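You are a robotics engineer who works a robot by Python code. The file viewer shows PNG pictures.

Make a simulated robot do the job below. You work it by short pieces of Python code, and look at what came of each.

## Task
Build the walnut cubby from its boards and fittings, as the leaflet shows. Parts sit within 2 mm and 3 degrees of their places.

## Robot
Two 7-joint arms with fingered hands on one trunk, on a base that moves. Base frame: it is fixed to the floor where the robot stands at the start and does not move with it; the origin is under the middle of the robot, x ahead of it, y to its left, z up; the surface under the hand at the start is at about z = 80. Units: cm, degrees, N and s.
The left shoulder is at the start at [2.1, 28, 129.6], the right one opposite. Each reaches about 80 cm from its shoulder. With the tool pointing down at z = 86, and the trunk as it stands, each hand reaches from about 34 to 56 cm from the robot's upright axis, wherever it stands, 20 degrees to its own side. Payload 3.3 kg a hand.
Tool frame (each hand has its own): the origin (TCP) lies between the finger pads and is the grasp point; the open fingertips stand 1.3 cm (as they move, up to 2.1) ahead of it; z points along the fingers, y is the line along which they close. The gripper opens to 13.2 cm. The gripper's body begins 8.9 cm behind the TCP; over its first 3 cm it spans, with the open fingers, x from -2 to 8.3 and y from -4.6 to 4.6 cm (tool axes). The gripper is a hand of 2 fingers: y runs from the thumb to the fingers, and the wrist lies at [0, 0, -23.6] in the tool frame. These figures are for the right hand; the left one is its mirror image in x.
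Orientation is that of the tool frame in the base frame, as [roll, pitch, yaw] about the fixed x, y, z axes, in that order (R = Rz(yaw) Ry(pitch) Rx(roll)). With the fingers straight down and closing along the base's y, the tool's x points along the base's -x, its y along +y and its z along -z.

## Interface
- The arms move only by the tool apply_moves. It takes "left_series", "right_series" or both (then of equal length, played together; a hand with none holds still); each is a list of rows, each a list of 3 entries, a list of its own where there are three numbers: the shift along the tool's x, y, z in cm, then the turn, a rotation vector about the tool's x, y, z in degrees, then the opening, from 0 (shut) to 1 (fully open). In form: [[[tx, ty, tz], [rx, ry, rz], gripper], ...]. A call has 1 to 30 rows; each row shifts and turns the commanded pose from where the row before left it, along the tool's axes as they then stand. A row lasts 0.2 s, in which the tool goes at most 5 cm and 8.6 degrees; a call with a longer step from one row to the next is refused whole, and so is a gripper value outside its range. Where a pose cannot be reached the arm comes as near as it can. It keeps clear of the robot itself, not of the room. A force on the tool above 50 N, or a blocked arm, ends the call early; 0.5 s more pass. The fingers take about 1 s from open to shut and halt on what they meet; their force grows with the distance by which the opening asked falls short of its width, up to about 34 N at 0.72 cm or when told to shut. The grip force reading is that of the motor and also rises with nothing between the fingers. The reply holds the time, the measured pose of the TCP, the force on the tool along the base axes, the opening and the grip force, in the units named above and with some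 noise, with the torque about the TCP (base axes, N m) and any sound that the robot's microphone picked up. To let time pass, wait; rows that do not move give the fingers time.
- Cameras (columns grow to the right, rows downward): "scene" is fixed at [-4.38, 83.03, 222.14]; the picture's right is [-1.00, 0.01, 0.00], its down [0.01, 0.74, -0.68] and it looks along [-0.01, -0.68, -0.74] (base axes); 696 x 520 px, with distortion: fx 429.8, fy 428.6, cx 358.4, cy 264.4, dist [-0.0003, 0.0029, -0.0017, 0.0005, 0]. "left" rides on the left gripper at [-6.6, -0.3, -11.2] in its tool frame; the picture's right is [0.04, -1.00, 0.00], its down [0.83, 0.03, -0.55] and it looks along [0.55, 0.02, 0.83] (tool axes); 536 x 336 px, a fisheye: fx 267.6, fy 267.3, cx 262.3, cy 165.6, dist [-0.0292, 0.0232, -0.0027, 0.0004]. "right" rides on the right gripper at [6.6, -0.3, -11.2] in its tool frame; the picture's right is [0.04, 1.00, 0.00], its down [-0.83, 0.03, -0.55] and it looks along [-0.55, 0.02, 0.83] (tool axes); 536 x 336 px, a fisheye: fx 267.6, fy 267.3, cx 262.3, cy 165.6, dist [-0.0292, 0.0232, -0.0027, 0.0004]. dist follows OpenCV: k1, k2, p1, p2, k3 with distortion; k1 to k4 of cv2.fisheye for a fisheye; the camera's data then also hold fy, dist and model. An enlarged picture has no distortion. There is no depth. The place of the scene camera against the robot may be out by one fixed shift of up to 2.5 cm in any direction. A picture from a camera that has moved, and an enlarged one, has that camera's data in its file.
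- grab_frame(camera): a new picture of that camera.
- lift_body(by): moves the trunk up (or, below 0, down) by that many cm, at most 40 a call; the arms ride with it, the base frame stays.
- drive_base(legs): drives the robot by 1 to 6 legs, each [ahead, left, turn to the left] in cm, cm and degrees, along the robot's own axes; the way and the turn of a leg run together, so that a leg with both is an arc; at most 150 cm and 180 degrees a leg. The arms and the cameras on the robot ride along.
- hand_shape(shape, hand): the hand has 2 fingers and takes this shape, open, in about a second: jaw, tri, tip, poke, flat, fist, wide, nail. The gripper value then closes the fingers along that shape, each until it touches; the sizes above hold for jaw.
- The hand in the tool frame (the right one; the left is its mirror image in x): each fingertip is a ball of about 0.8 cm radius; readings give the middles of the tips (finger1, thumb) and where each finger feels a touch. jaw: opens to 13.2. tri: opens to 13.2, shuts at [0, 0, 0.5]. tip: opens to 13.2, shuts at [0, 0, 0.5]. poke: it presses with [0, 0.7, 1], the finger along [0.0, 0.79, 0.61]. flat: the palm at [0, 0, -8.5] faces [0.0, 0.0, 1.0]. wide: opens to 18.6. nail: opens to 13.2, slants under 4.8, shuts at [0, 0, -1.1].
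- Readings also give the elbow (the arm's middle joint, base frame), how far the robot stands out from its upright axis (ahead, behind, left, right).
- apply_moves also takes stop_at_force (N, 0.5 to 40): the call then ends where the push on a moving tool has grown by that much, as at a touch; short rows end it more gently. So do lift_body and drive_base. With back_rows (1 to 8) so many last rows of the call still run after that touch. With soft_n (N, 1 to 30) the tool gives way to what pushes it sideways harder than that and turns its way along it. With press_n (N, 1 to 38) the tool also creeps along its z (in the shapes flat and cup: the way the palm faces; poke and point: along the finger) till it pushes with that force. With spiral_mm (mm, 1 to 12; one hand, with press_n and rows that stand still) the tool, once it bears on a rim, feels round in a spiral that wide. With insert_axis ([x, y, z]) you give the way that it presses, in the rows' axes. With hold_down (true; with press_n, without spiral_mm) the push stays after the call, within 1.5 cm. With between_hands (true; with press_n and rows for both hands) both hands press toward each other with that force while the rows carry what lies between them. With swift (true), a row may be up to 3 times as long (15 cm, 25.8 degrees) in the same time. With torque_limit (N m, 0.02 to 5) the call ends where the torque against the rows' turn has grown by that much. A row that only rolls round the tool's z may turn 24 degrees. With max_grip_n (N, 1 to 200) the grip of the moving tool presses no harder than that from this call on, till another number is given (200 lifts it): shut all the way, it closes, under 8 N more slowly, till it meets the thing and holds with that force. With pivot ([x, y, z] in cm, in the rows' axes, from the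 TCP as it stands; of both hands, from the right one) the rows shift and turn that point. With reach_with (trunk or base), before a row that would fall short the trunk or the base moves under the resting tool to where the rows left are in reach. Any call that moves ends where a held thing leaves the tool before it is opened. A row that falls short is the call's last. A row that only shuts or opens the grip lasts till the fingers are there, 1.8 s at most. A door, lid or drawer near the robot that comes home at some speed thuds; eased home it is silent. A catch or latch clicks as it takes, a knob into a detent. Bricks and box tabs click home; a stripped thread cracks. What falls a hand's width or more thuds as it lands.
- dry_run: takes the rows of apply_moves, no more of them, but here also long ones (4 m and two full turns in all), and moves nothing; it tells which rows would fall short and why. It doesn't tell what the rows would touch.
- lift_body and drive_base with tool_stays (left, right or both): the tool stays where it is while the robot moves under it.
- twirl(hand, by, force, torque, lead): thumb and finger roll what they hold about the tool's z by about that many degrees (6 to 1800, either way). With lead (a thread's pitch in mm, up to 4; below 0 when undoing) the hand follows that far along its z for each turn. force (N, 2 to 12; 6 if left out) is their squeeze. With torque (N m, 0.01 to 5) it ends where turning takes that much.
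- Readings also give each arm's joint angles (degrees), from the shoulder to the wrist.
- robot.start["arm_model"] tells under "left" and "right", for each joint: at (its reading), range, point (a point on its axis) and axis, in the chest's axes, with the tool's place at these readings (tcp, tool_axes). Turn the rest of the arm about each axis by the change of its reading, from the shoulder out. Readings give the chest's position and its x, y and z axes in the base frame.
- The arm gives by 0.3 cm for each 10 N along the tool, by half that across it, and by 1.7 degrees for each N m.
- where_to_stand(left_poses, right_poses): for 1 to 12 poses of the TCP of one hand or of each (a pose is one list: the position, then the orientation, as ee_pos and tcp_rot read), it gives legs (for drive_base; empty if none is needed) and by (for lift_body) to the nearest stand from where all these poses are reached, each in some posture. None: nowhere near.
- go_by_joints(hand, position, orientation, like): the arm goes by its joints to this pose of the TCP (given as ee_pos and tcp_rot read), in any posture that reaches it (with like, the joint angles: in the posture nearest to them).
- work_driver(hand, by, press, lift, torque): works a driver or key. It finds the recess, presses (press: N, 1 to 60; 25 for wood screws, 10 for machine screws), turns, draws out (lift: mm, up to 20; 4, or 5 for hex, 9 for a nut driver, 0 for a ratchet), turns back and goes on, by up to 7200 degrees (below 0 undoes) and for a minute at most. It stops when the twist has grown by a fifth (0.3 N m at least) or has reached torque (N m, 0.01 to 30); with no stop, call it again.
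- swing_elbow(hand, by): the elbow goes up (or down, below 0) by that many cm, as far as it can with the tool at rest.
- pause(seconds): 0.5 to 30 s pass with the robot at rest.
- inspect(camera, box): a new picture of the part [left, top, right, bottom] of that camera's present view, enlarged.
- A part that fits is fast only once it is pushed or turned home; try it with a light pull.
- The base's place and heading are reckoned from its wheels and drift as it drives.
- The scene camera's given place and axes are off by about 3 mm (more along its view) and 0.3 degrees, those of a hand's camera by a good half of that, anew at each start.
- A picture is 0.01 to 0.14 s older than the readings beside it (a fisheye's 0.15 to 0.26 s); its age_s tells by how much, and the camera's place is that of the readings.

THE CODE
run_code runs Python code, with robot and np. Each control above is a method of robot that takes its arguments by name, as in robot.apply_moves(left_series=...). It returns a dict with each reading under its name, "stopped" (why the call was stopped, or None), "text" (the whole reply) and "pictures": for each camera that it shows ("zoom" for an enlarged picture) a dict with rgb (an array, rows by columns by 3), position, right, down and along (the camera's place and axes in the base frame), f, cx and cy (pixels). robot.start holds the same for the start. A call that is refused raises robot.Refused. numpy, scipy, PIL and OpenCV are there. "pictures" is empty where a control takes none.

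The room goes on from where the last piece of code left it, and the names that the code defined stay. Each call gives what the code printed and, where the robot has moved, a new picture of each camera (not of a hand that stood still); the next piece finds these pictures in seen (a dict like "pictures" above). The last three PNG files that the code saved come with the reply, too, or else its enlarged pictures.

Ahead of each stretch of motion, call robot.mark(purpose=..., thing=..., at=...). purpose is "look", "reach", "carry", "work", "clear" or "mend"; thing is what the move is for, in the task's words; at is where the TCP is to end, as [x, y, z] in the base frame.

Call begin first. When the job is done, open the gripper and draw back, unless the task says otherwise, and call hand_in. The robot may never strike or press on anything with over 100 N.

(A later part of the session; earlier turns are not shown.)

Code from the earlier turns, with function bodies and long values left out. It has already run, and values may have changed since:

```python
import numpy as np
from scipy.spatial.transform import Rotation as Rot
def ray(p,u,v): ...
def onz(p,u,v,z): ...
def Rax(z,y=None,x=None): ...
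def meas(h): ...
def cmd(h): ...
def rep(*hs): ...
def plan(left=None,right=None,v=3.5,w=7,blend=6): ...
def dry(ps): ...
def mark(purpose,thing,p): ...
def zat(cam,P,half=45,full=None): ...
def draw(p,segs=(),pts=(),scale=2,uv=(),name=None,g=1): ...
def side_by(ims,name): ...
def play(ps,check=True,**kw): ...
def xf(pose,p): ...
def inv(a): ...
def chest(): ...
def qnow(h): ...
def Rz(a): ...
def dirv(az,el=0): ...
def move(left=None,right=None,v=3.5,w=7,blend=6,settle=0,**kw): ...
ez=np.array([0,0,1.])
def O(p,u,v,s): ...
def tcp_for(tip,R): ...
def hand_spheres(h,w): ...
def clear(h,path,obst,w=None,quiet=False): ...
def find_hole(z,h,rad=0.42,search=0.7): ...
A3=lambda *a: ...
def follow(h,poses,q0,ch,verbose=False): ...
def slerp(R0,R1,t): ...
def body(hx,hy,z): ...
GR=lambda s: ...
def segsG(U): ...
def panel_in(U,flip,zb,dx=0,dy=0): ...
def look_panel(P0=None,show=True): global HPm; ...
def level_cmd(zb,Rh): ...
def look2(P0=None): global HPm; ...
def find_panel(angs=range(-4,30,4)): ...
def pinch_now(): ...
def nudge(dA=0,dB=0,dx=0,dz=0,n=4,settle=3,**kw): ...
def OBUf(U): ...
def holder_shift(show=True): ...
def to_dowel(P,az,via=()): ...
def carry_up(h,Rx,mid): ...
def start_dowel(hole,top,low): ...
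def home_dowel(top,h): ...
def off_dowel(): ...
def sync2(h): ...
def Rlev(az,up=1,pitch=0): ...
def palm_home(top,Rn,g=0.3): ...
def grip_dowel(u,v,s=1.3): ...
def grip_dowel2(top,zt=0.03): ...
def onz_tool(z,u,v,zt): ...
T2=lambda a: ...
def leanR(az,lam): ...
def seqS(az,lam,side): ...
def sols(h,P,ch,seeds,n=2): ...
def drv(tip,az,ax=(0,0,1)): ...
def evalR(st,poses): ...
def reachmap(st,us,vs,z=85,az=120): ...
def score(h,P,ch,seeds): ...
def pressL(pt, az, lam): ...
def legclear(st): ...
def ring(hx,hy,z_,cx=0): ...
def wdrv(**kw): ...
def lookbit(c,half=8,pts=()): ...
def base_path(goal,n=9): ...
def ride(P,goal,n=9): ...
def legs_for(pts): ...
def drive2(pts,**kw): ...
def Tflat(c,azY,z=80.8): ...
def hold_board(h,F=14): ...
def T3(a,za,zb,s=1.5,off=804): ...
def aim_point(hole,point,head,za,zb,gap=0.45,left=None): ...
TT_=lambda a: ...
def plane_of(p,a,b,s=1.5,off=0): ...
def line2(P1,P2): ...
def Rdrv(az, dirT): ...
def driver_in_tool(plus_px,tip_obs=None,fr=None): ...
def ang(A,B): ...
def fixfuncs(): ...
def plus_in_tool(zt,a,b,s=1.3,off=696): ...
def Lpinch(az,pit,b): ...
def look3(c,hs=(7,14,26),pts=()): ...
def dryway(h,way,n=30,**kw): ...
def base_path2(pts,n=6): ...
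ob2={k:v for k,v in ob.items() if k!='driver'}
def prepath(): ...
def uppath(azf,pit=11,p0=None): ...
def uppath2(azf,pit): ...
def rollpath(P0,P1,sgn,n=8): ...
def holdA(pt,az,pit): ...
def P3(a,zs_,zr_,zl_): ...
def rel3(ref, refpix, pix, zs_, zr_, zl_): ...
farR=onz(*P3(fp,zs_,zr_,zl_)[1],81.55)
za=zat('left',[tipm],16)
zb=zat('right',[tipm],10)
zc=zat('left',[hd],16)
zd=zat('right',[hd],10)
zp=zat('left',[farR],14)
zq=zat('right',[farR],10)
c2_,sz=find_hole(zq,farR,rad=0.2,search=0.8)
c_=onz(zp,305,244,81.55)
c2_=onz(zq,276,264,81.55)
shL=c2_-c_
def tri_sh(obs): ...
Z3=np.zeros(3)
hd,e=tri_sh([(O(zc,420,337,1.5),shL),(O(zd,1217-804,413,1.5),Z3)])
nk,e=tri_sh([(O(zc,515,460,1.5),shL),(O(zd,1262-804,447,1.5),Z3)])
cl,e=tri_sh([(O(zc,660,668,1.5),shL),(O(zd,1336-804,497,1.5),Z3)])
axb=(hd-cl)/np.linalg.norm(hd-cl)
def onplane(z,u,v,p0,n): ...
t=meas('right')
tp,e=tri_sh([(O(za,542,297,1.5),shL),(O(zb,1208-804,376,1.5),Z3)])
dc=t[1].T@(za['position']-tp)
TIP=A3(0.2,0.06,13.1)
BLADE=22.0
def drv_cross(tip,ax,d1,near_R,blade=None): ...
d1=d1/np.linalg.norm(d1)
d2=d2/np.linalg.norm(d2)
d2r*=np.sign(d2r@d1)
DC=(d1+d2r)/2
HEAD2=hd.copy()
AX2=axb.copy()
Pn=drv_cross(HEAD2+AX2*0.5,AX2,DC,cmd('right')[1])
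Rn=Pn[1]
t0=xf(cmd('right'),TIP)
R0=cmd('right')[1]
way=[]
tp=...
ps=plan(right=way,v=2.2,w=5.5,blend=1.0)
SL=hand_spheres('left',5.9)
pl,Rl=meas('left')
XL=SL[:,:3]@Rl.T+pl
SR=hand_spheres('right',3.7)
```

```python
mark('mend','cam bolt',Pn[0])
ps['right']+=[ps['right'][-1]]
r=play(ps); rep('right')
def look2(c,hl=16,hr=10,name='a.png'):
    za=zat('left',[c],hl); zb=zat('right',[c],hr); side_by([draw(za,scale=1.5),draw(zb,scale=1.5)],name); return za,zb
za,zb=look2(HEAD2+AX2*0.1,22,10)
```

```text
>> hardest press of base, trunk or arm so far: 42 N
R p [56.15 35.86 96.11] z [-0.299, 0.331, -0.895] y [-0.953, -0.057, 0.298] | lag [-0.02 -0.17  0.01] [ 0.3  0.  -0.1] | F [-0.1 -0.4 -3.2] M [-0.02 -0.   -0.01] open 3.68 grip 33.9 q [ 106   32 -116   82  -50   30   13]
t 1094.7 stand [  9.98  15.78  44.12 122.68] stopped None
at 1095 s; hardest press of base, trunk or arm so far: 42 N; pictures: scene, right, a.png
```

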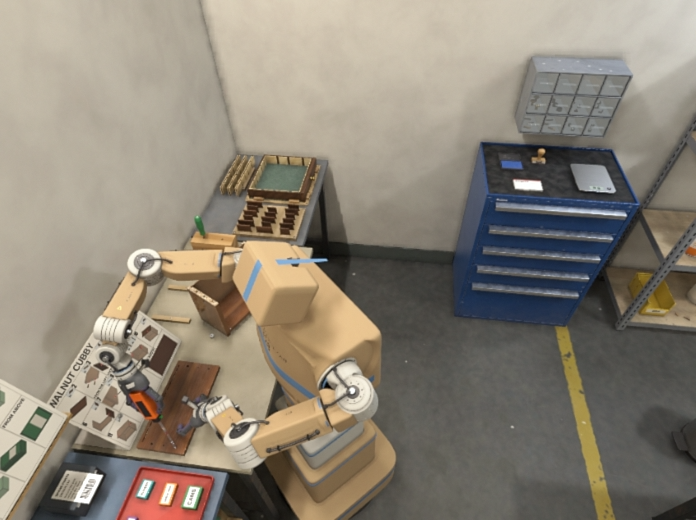

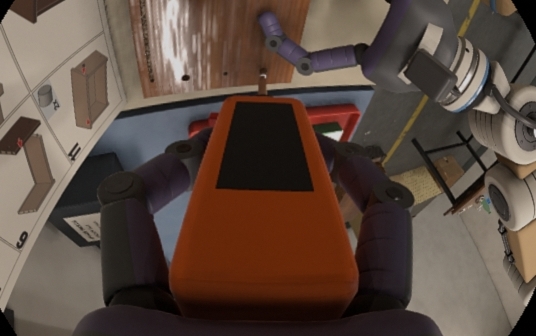

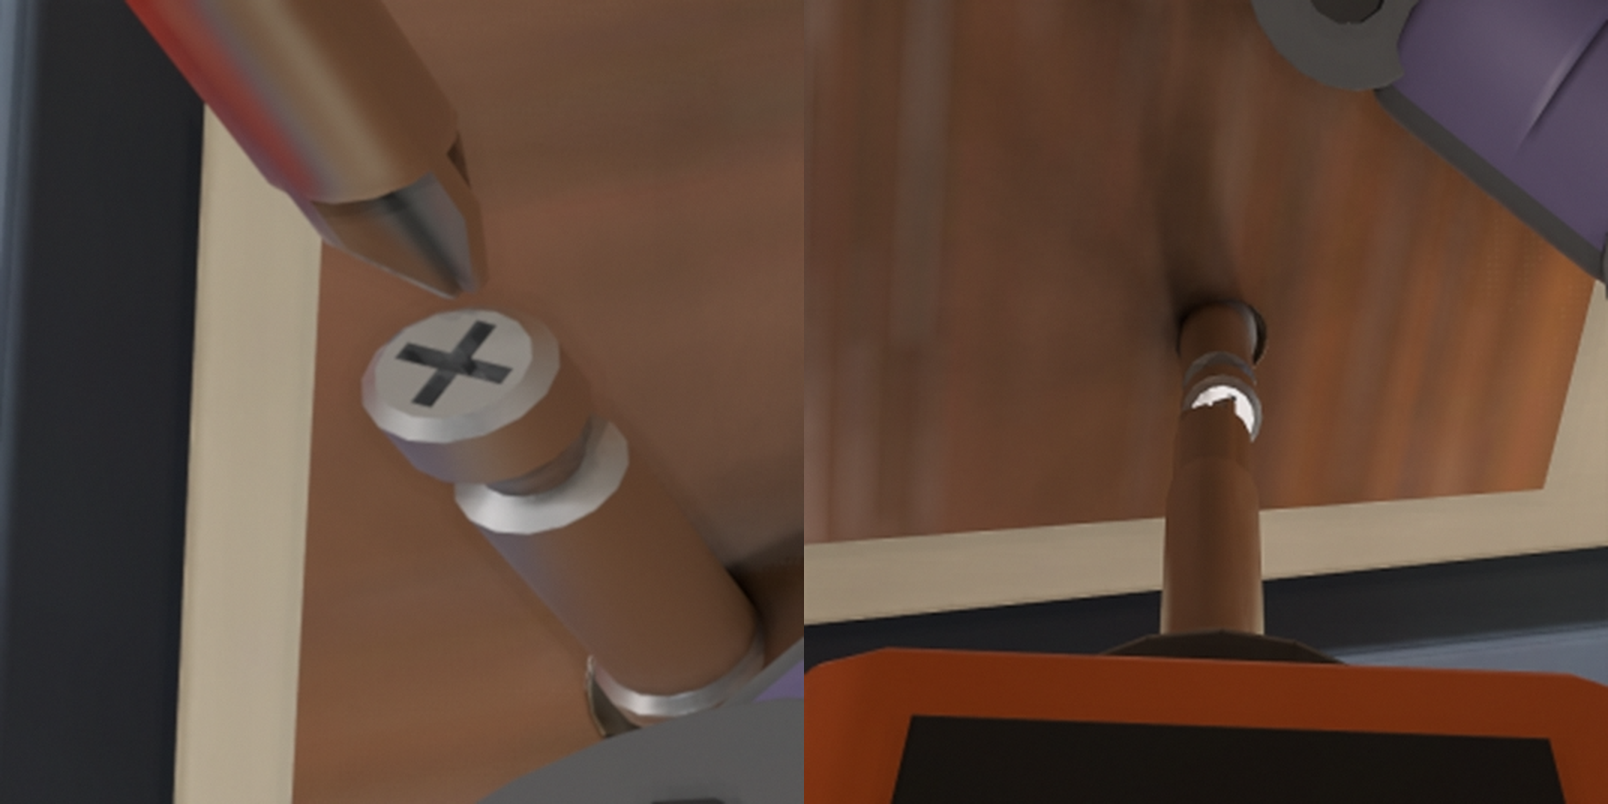

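```python
def rel2(ref,refpix,pix,za,zb):
    obs=[]
    for z,a,b,o_ in((za,refpix[0],pix[0],0),(zb,refpix[1],pix[1],804)):
        o,d=ray(z,(a[0]-o_)/1.5,a[1]/1.5); sh=ref-(o+d*((ref-o)@d)); obs.append((O(z,b[0]-o_,b[1],1.5),sh))
    return tri_sh(obs)
tp,e=rel2(HEAD2,((453,363),(1222,416)),((467,283),(1213,410)),za,zb)
d=tp-HEAD2; lat=d-AX2*(d@AX2); print(tp,e,'along',d@AX2,'lateral',lat,np.linalg.norm(lat))
```

```text
[52.22 39.96 84.15] [0.01, 0.01] along 0.4266348442330366 lateral [ 0.07 -0.15 -0.08] 0.1876243739931647
at 1095 s; hardest press of base, trunk or arm so far: 42 N; pictures: none, as the robot has not moved
```

```python
p,R=cmd('right'); p1=p-lat-AX2*0.2
mark('mend','cam bolt',p1-AX2*0.5)
r=play({'right':[(p1,R,0)]*2},check=False); pm0=meas('right')[0]
za,zb=look2(HEAD2+AX2*0.1,22,10,'b.png')
```

```text
>> hardest press of base, trunk or arm so far: 42 N
at 1095 s; hardest press of base, trunk or arm so far: 42 N; pictures: scene, right, b.png
```

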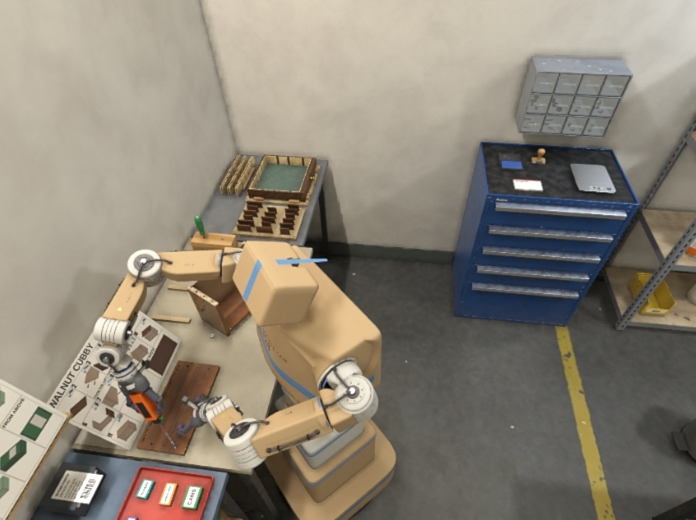

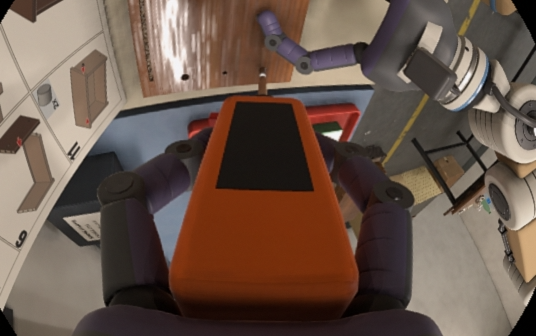

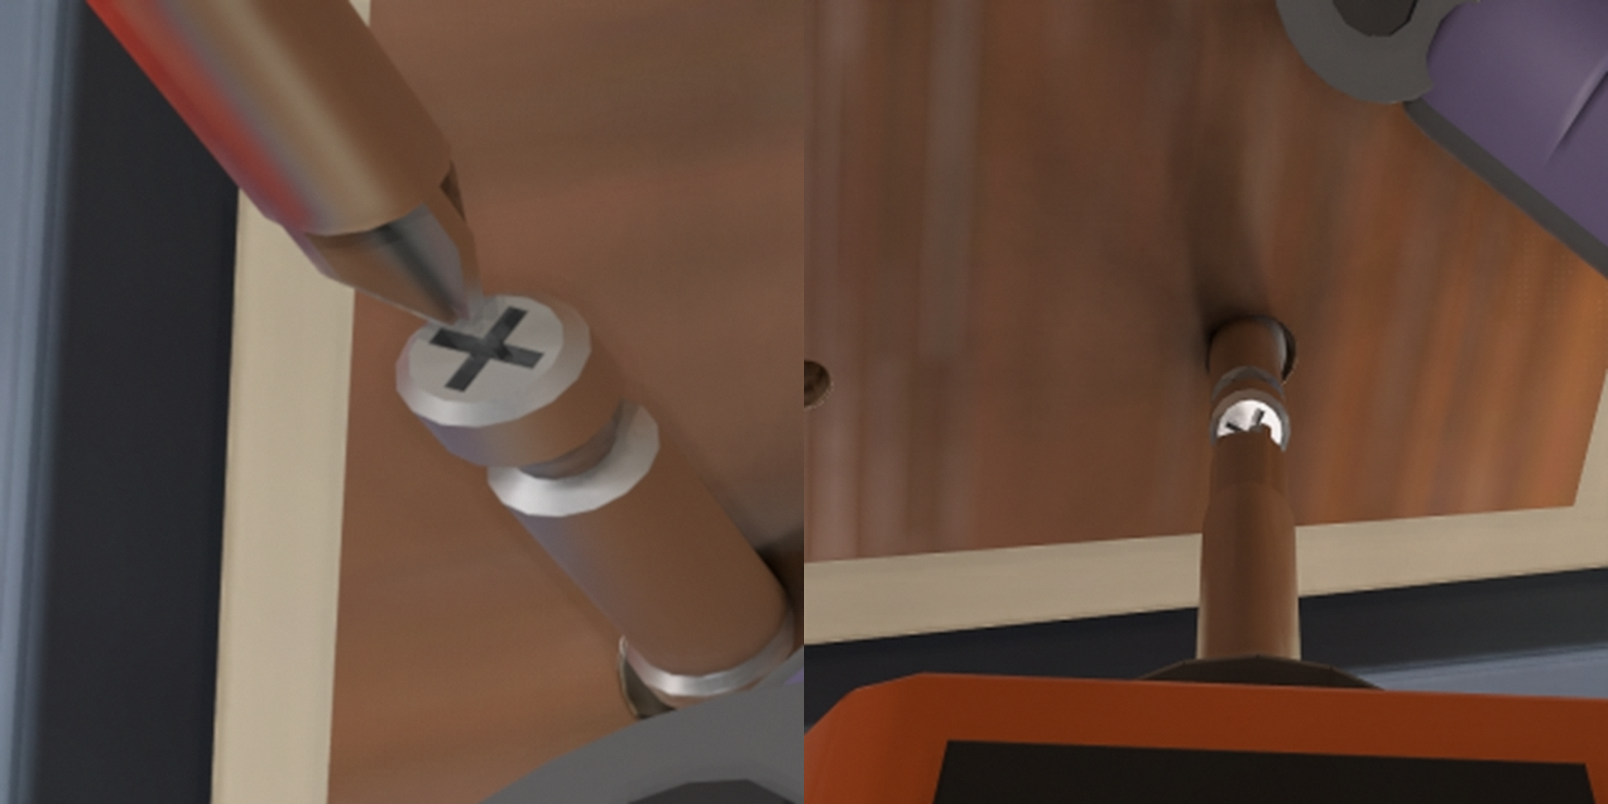

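```python
tp,e=rel2(HEAD2,((486,349),(1250,432)),((464,315),(1249,437)),za,zb)
d=tp-HEAD2; lat=d-AX2*(d@AX2); print(tp,e,'along',d@AX2,'lateral',lat,np.linalg.norm(lat))
p,R=cmd('right'); pm0=meas('right')[0]
r=move(right=[(p-AX2*0.85,R,0)],v=0.1,stop_at_force=2.5); rep('right'); print((meas('right')[0]-pm0)@AX2)
za,zb=look2(HEAD2+AX2*0.1,22,10,'b.png')
```

```text
[52.1  40.16 84.06] [0.01, 0.01] along 0.24029807391057487 lateral [ 0.01 -0.02 -0.01] 0.018047417683548814
>> hardest press of base, trunk or arm so far: 42 N
>> stopped in row 7 (right hand): the force on the tool changed by as much as was asked; the commanded pose now lies on the row's line, as far along as the tool got
R p [56.01 36.3  95.61] z [-0.299, 0.331, -0.895] y [-0.953, -0.057, 0.298] | lag [0. 0. 0.] [0. 0. 0.] | F [-0.3 -0.4 -3.2] M [ 0.   -0.02 -0.02] open 3.68 grip 34.3 q [ 106   31 -116   82  -50   29   13]
t 1097.1 stand [  9.98  15.78  44.12 122.73] stopped stopped in row 7 (right hand): the force on the tool changed by as much as was asked; the commanded pose now lies on the row's line, as far along as the tool got
-0.3327575102675026
at 1097 s; hardest press of base, trunk or arm so far: 42 N; pictures: scene, b.png
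```

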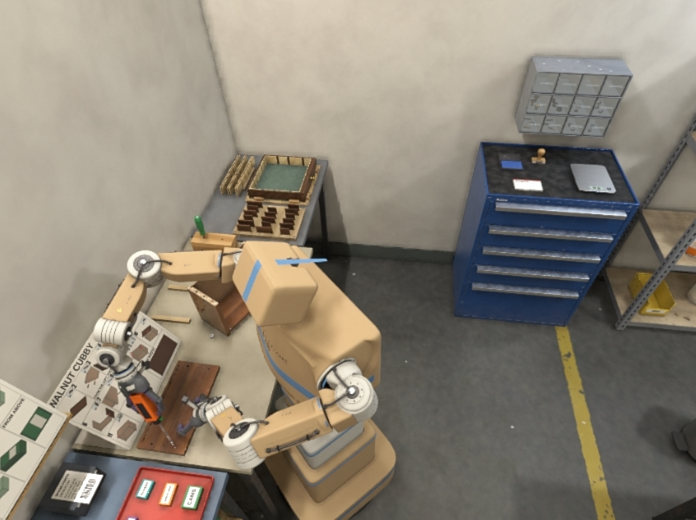

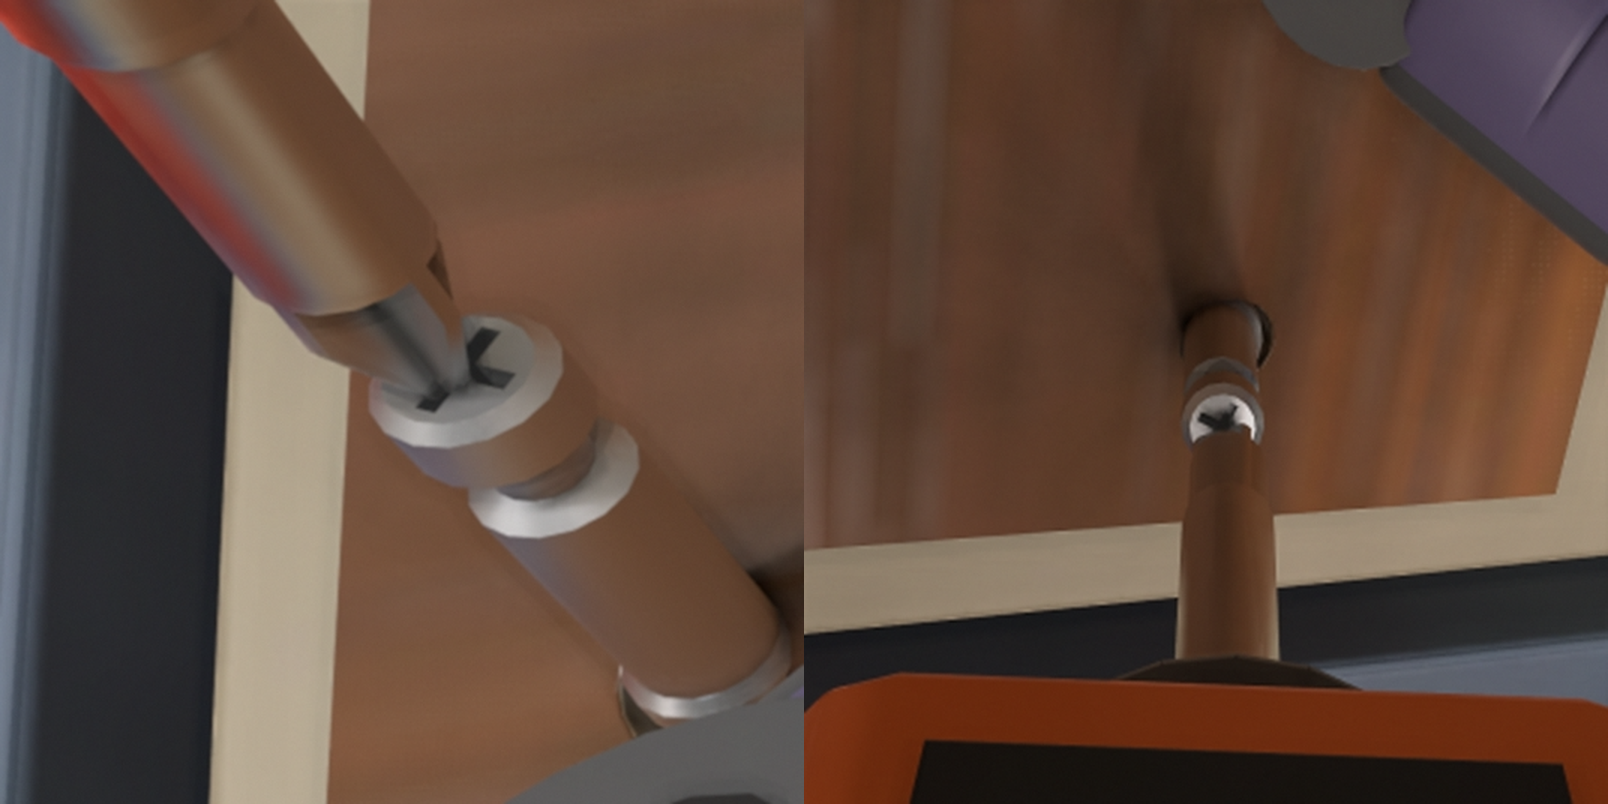

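```python
tp,e=rel2(HEAD2,((465,368),(1223,421)),((450,383),(1223,437)),za,zb)
d=tp-HEAD2; lat=d-AX2*(d@AX2); print(tp,e,'along',d@AX2,'lateral',lat,np.linalg.norm(lat),cmd('right')[1].T@lat)
p,R=cmd('right'); p1=p-lat+AX2*0.08
r=play({'right':[(p+AX2*0.1,R,0),(p1,R,0),(p1,R,0)]},check=False); rep('right')
za,zb=look2(HEAD2+AX2*0.1,22,10,'b.png')
```

```text
[51.99 40.4  83.79] [0.03, 0.03] along -0.10915758528880022 lateral [0.01 0.12 0.04] 0.12191116665969699 [-0.12 -0.    0.  ]
>> hardest press of base, trunk or arm so far: 42 N
R p [55.98 36.28 95.79] z [-0.298, 0.331, -0.896] y [-0.953, -0.057, 0.296] | lag [-0.05  0.13  0.15] [-0.  -0.1 -0. ] | F [-0.2  0.5 -3.1] M [ 0.04  0.03 -0.01] open 3.68 grip 34.0 q [ 106   31 -116   82  -50   29   14]
t 1097.9 stand [  9.98  15.78  44.12 122.73] stopped None
at 1098 s; hardest press of base, trunk or arm so far: 42 N; pictures: scene, b.png
```

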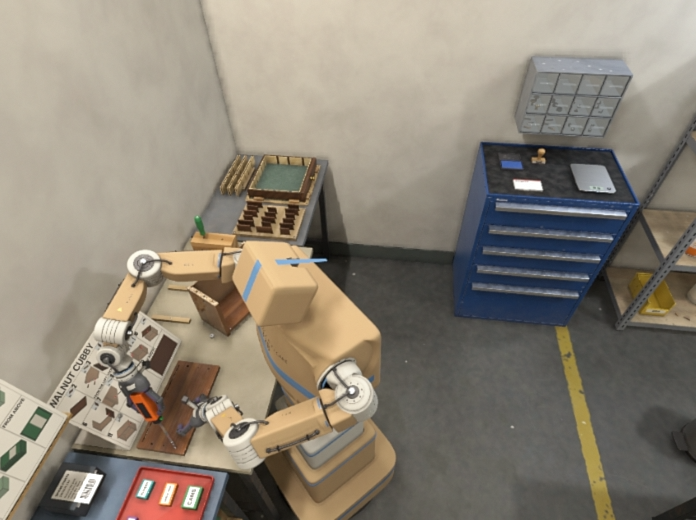

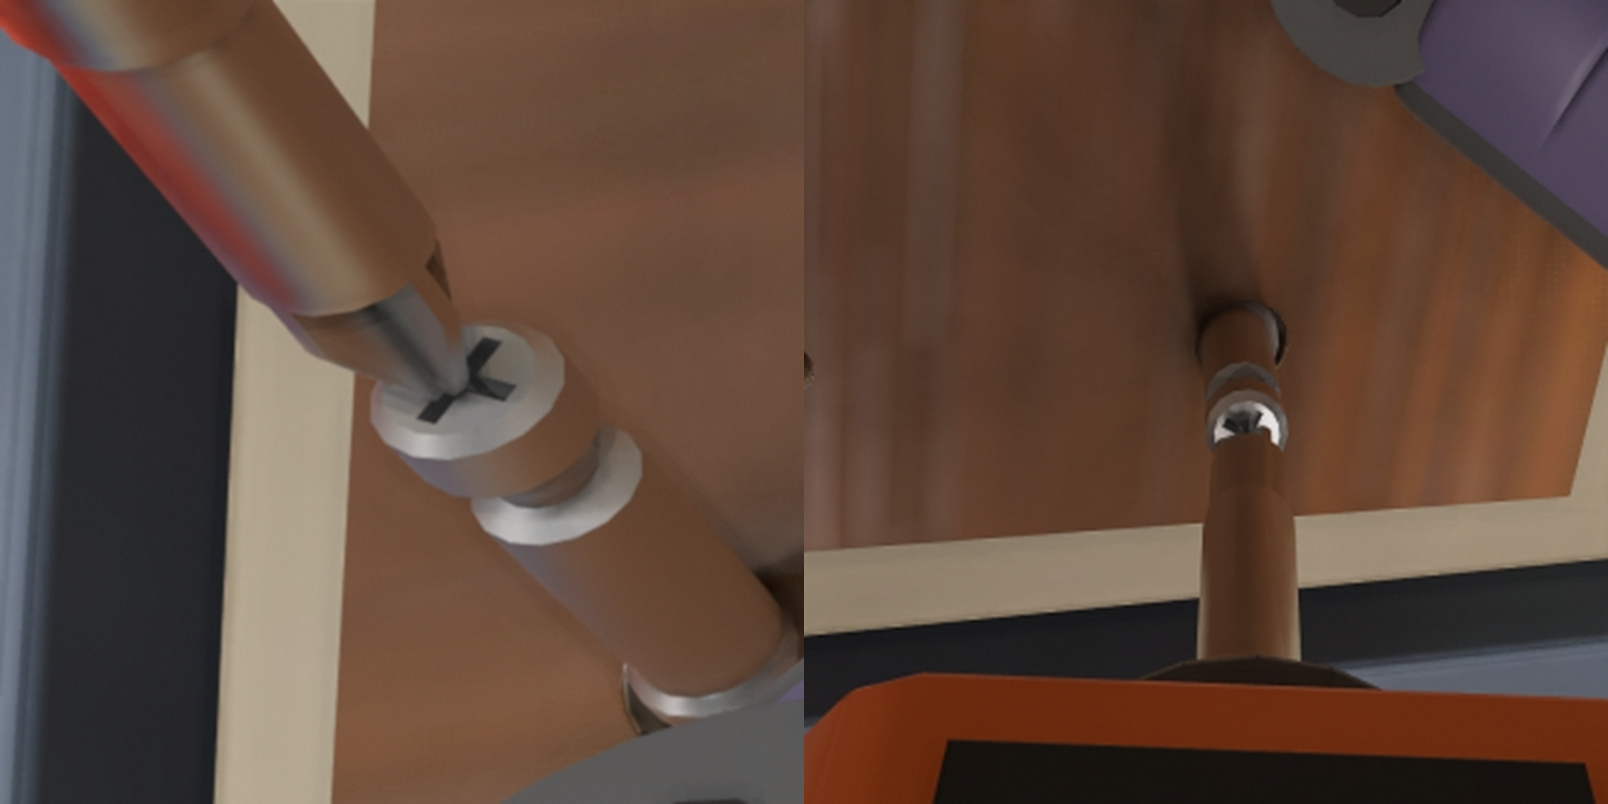

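```python
tp,e=rel2(HEAD2,((467,380),(1246,430)),((449,382),(1247,437)),za,zb)
d=tp-HEAD2; lat=d-AX2*(d@AX2); print(tp,e,'along',d@AX2,'lateral',lat,np.linalg.norm(lat),cmd('right')[1].T@lat)
p,R=cmd('right'); p1=p-lat*1.3
r=play({'right':[(p1,R,0),(p1,R,0)]},check=False); rep('right')
za,zb=look2(HEAD2+AX2*0.1,22,10,'b.png')
```

```text
[52.01 40.3  83.88] [0.0, 0.0] along 0.00887538944498576 lateral [-0.01  0.05  0.02] 0.05479752806558095 [-0.05  0.01  0.  ]
>> hardest press of base, trunk or arm so far: 42 N
R p [56.04 36.16 95.69] z [-0.299, 0.331, -0.895] y [-0.953, -0.057, 0.298] | lag [0.01 0.07 0.07] [0. 0. 0.] | F [-0.4 -0.  -3. ] M [ 0.06  0.04 -0.04] open 3.68 grip 34.0 q [ 106   31 -116   82  -50   29   13]
t 1098.4 stand [  9.98  15.78  44.12 122.73] stopped None
at 1098 s; hardest press of base, trunk or arm so far: 42 N; pictures: scene, b.png
```

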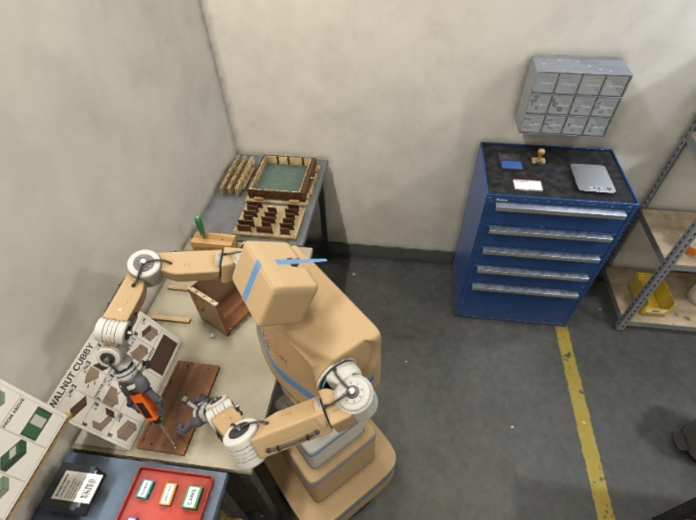

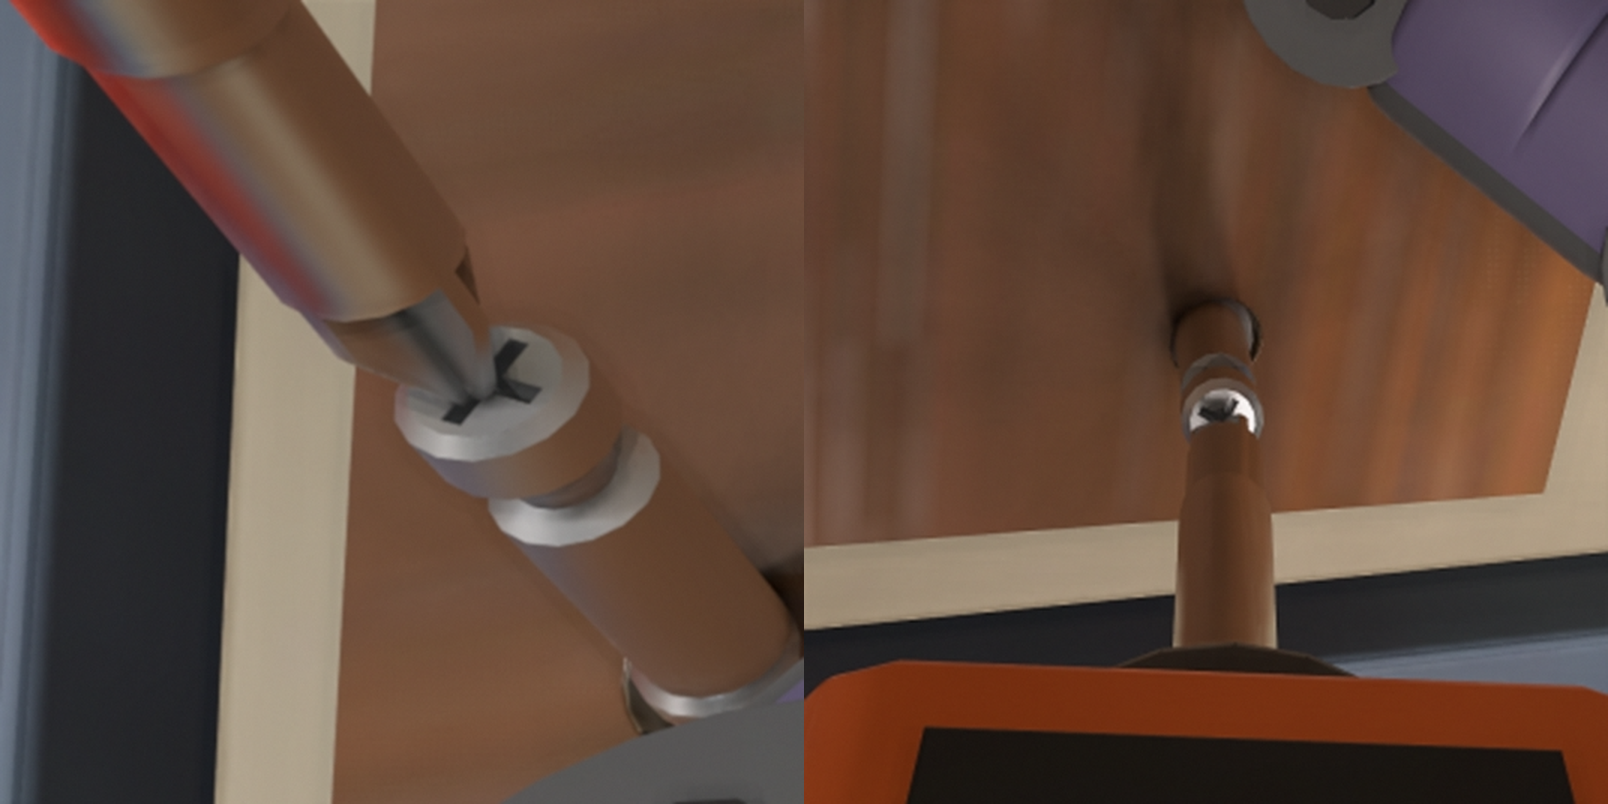

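```python
p,R=cmd('right'); pm0=meas('right')[0]
r=move(right=[(p-AX2*0.6+R[:,0]*0.08,R,0)],v=0.08,stop_at_force=4); rep('right'); print((meas('right')[0]-pm0)@AX2)
za,zb=look2(HEAD2+AX2*0.1,22,10,'b.png')
```

```text
>> hardest press of base, trunk or arm so far: 42 N
>> stopped in row 10 (right hand): the force on the tool changed by as much as was asked; the commanded pose now lies on the row's line, as far along as the tool got
R p [55.9  36.16 95.42] z [-0.299, 0.331, -0.895] y [-0.953, -0.057, 0.298] | lag [0. 0. 0.] [0. 0. 0.] | F [ 0.4 -0.2 -1.2] M [0.05 0.04 0.02] open 3.68 grip 33.9 q [ 105   31 -116   82  -49   29   13]
t 1101.0 stand [  9.98  15.78  44.12 122.73] stopped stopped in row 10 (right hand): the force on the tool changed by as much as was asked; the commanded pose now lies on the row's line, as far along as the tool got
-0.2858562049391681
at 1101 s; hardest press of base, trunk or arm so far: 42 N; pictures: scene, b.png
```

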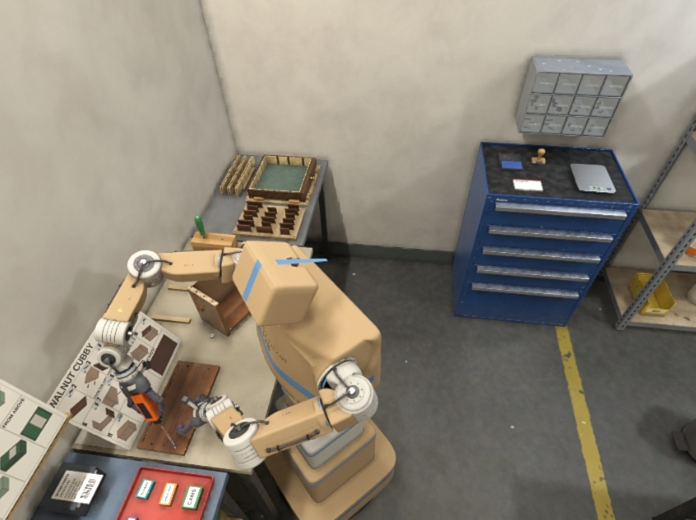

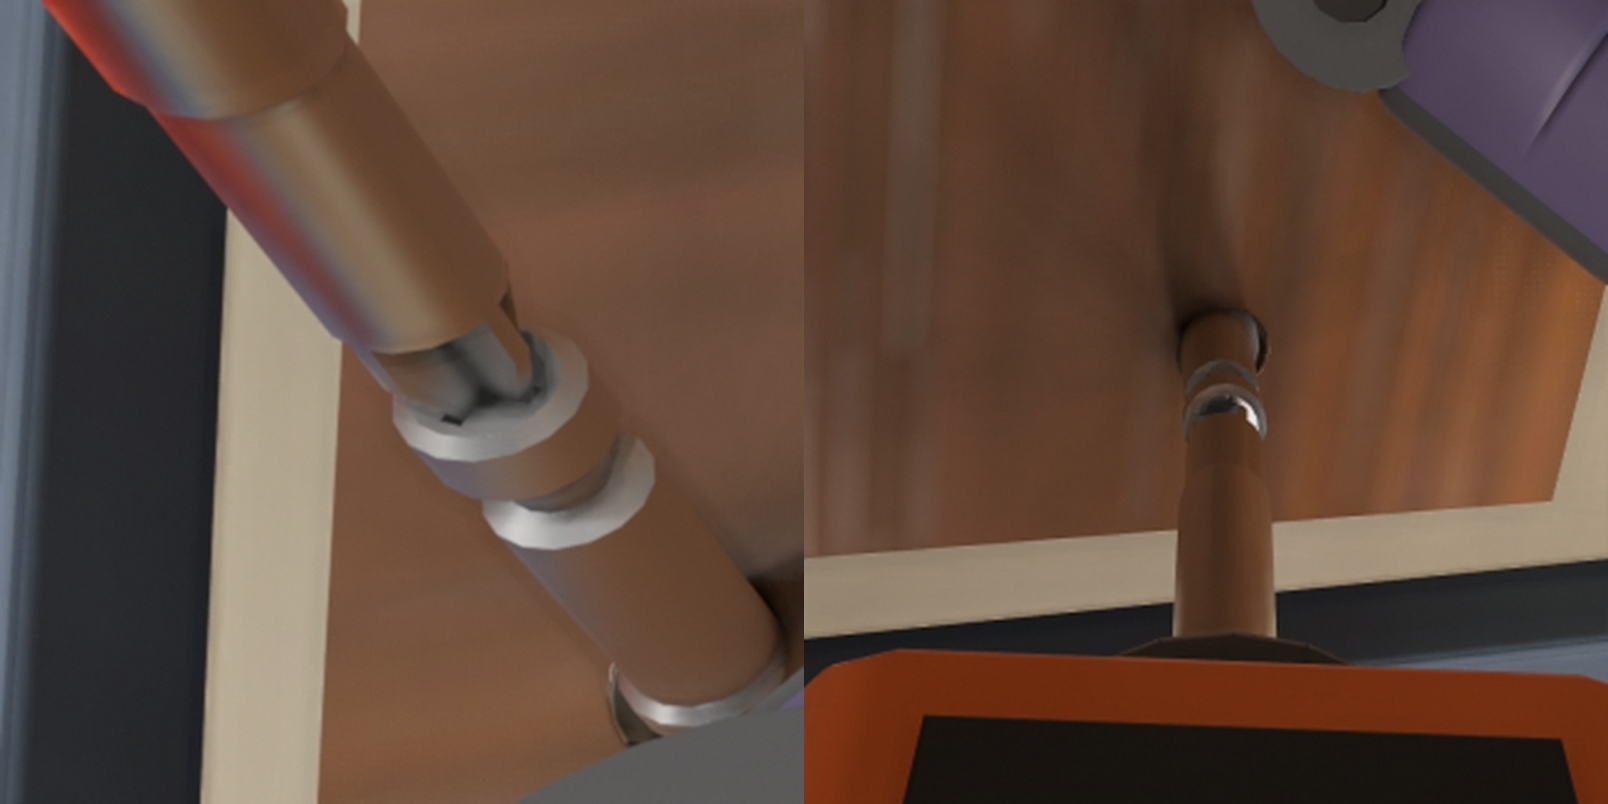

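```python
p,R=cmd('right'); up=ez-AX2*(AX2@ez); up/=np.linalg.norm(up)
mark('carry','cam bolt',p+AX2*1.7)
r=move(right=[(p+AX2*0.5+up*0.05,R,0),(p+AX2*1.7+up*0.3,R,0)],v=0.22,blend=0.3); rep('right')
za,zb=look2(HEAD2-AX2*0.1,46,16,'b.png')
```

```text
>> hardest press of base, trunk or arm so far: 42 N
R p [56.1  35.77 97.06] z [-0.299, 0.331, -0.895] y [-0.953, -0.057, 0.298] | lag [-0.13 -0.04 -0.02] [ 0. -0.  0.] | F [ 0.3  1.  -4.3] M [0.03 0.01 0.03] open 3.68 grip 34.2 q [ 107   32 -115   83  -51   30   13]
t 1103.4 stand [  9.98  15.78  44.12 122.73] stopped None
at 1103 s; hardest press of base, trunk or arm so far: 42 N; pictures: scene, right, b.png
```

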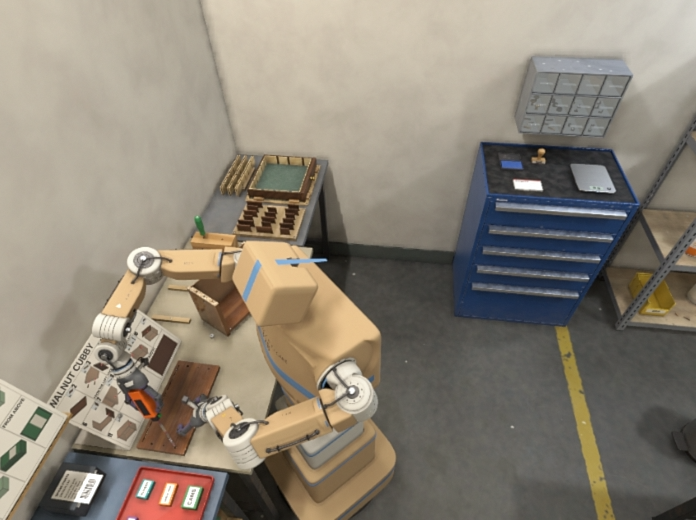

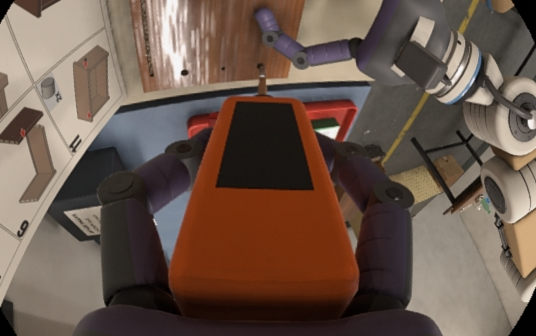

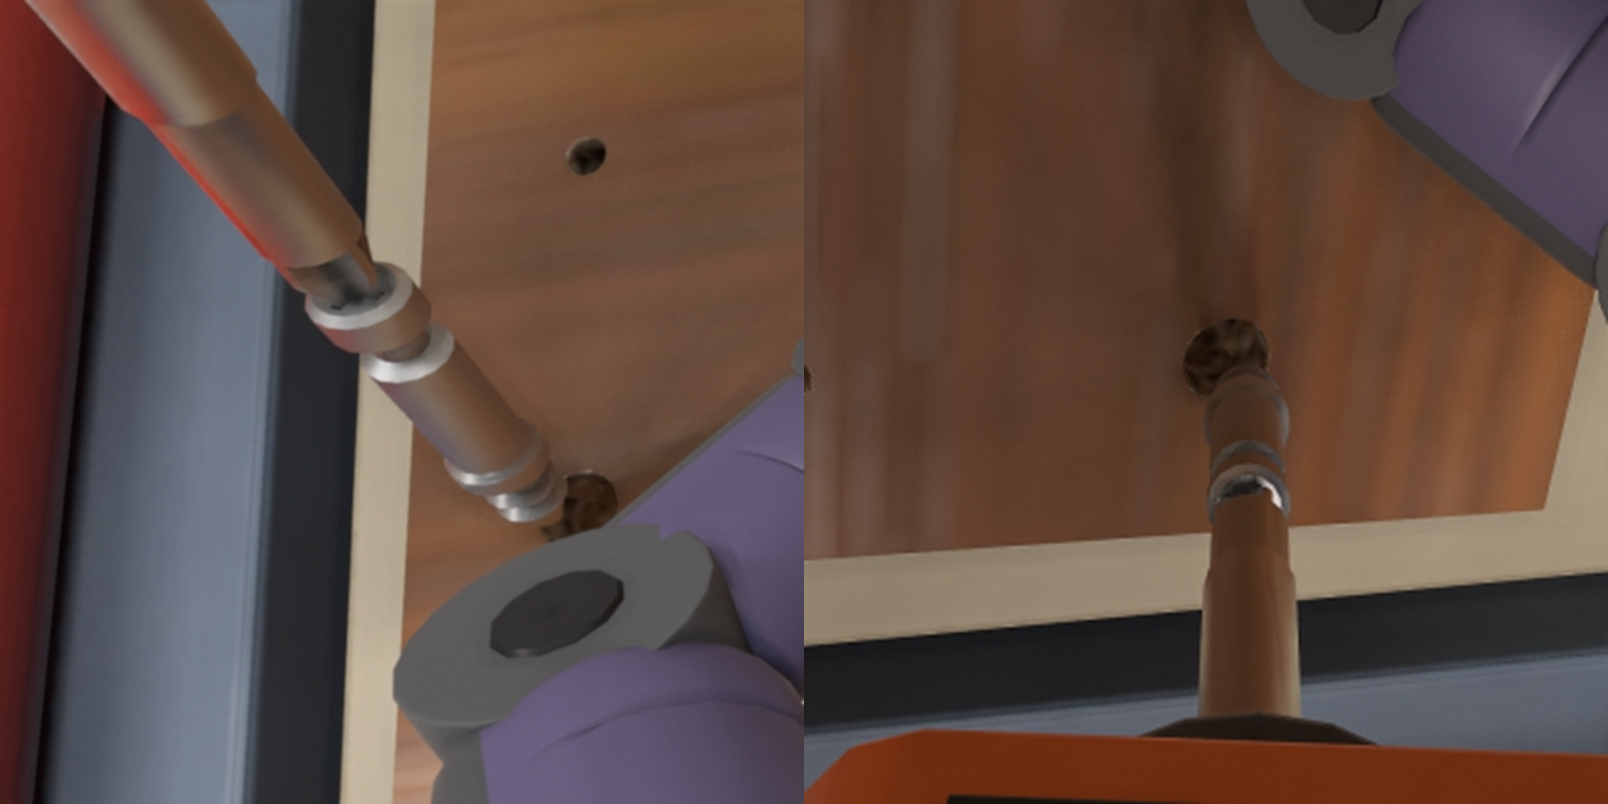

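```python
farR=A3(55.21,41.02,81.55)
PT=TIP+A3(0.05,0.0,3.58)
def drvP(pt,az,ax=(0,0,1)):
    a_=PT-A3(0,0,0.4); a_/=np.linalg.norm(a_); c=np.cross(a_,ez); Rc=Rot.from_rotvec(c).as_matrix()
    R_=Rax(-np.array(ax,float),y=dirv(az))@Rc; return (np.array(pt,float)-R_@PT,R_)
Pn=drvP(farR+ez*0.65,172); t0=xf(cmd('right'),PT); R0=cmd('right')[1]; way=[]
for s_ in (0.25,0.5,0.75,1.0):
    R_=slerp(R0,Pn[1],s_); tp=t0*(1-s_)+(farR+ez*0.65)*s_+ez*0.7*np.sin(np.pi*s_); way.append((tp-R_@PT,R_))
print(t0,follow('right',way,qnow('right'),chest(),True))
mark('carry','cam bolt',Pn[0])
r=move(right=way,v=1.3,w=3.5,blend=1.0,settle=1); rep('right')
za,zb=look2(farR+ez*1.8,44,20,'b.png')
```

```text
[56.  37.  98.3] [ 111   24 -119   79  -53   32   18] e0.0 m27 gap19.8
    [55.7 38.2 99.1] [ 114   15 -124   74  -55   34   23] e0.0 m23 gap16.9
    [55.4 39.6 99.2] [ 113    6 -124   64  -63   36   22] e0.0 m21 gap14.3
    [55.2 41.  98.9] [ 111   -6 -129   49  -69   41   19] e0.0 m14 gap11.5
[51.17 41.08 82.08] (array([ 0. , 14.6, 11.5]), array([ 111.02,   -6.12, -129.13,   49.34,  -69.41,   40.97,   18.66]))
>> hardest press of base, trunk or arm so far: 42 N
R p [55.18 40.97 98.72] z [0.007, 0.015, -1.0] y [-0.991, 0.137, -0.005] | lag [-0.03 -0.04 -0.16] [ 0.  -0.1  0.1] | F [-0.   0.1 -4.2] M [ 0.04 -0.04 -0.01] open 3.68 grip 33.6 q [ 112   -5 -128   53  -69   39   21]
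t 1106.7 stand [  9.98  15.78  44.12 122.72] stopped None
at 1107 s; hardest press of base, trunk or arm so far: 42 N; pictures: scene, right, b.png
```

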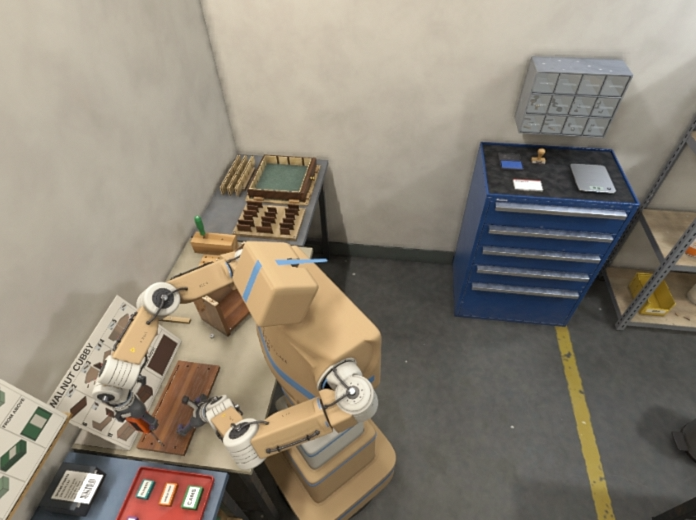

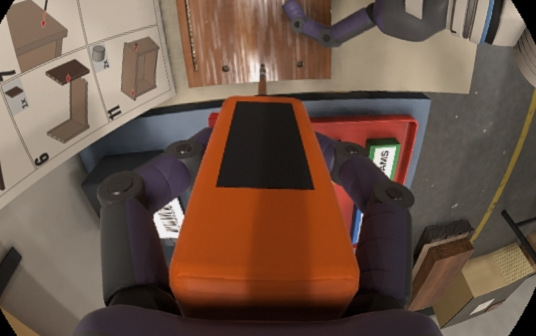

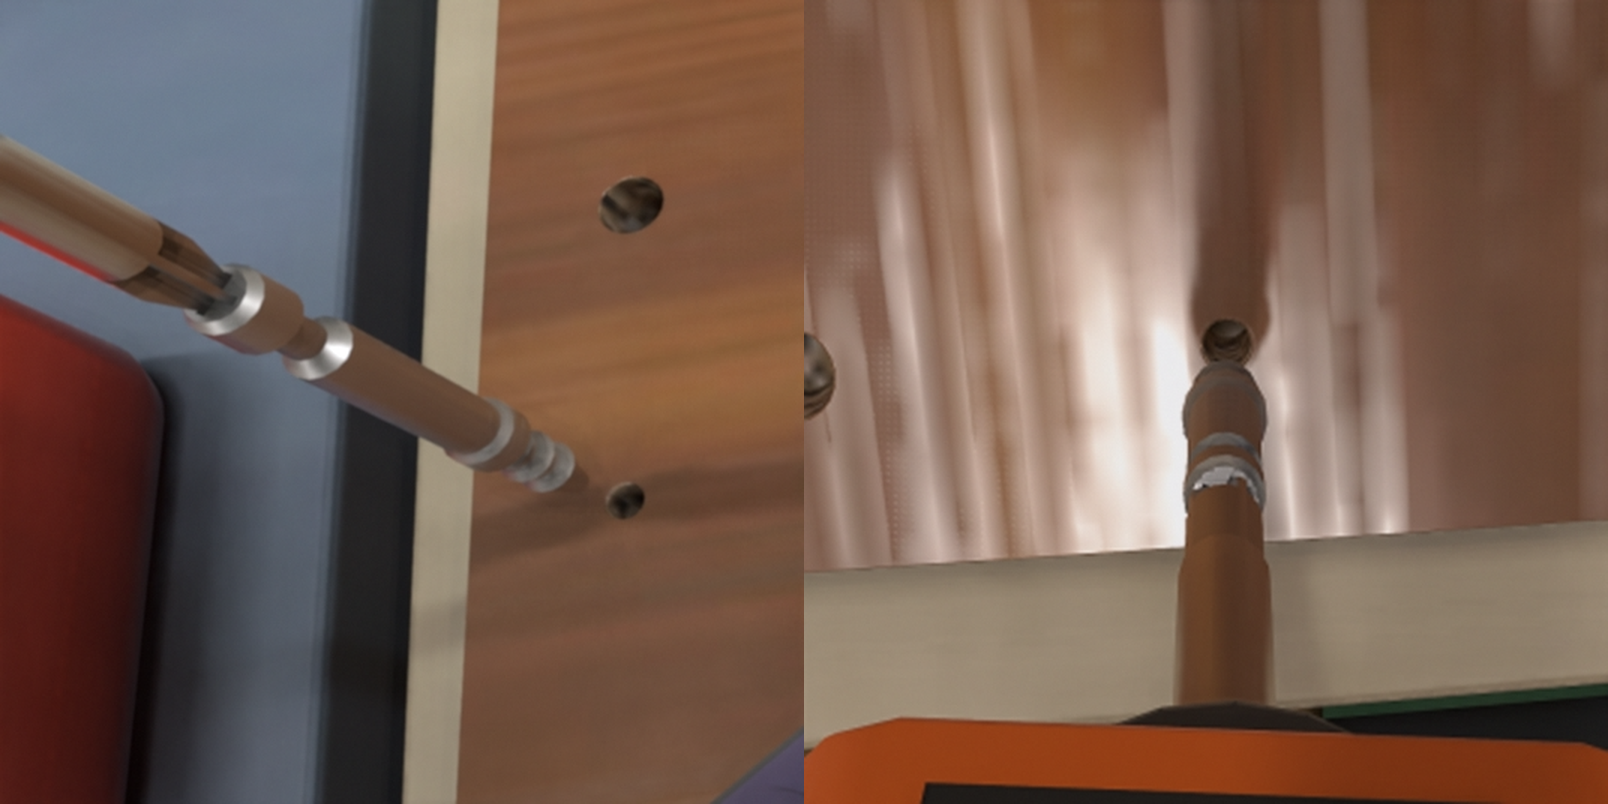

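```python
hp=((626,500),(1227,342))
ring,e1=rel2(farR,hp,((551,466),(1226,391)),za,zb); col,e2=rel2(farR,hp,((487,437),(1225,414)),za,zb); hf,e3=rel2(farR,hp,((222,297),(1225,492)),za,zb)
print(ring-farR,e1,col-farR,e2,hf-farR,e3); axb=(ring-hf)/np.linalg.norm(ring-hf); print(axb,np.linalg.norm(ring-hf))
zl2=zat('left',[farR+ez*0.6],16); zs2=zat('scene',[farR+ez*1.5],6); side_by([draw(zl2,scale=1.5),draw(zs2,scale=1.3)],'a.png')
```

```text
[0.04 0.18 0.9 ] [0.03, 0.03] [0.03 0.19 1.69] [0.01, 0.01] [0.01 0.11 4.34] [0.0, 0.0]
[ 0.01  0.02 -1.  ] 3.4425189794375086
at 1107 s; hardest press of base, trunk or arm so far: 42 N; pictures: a.png
```

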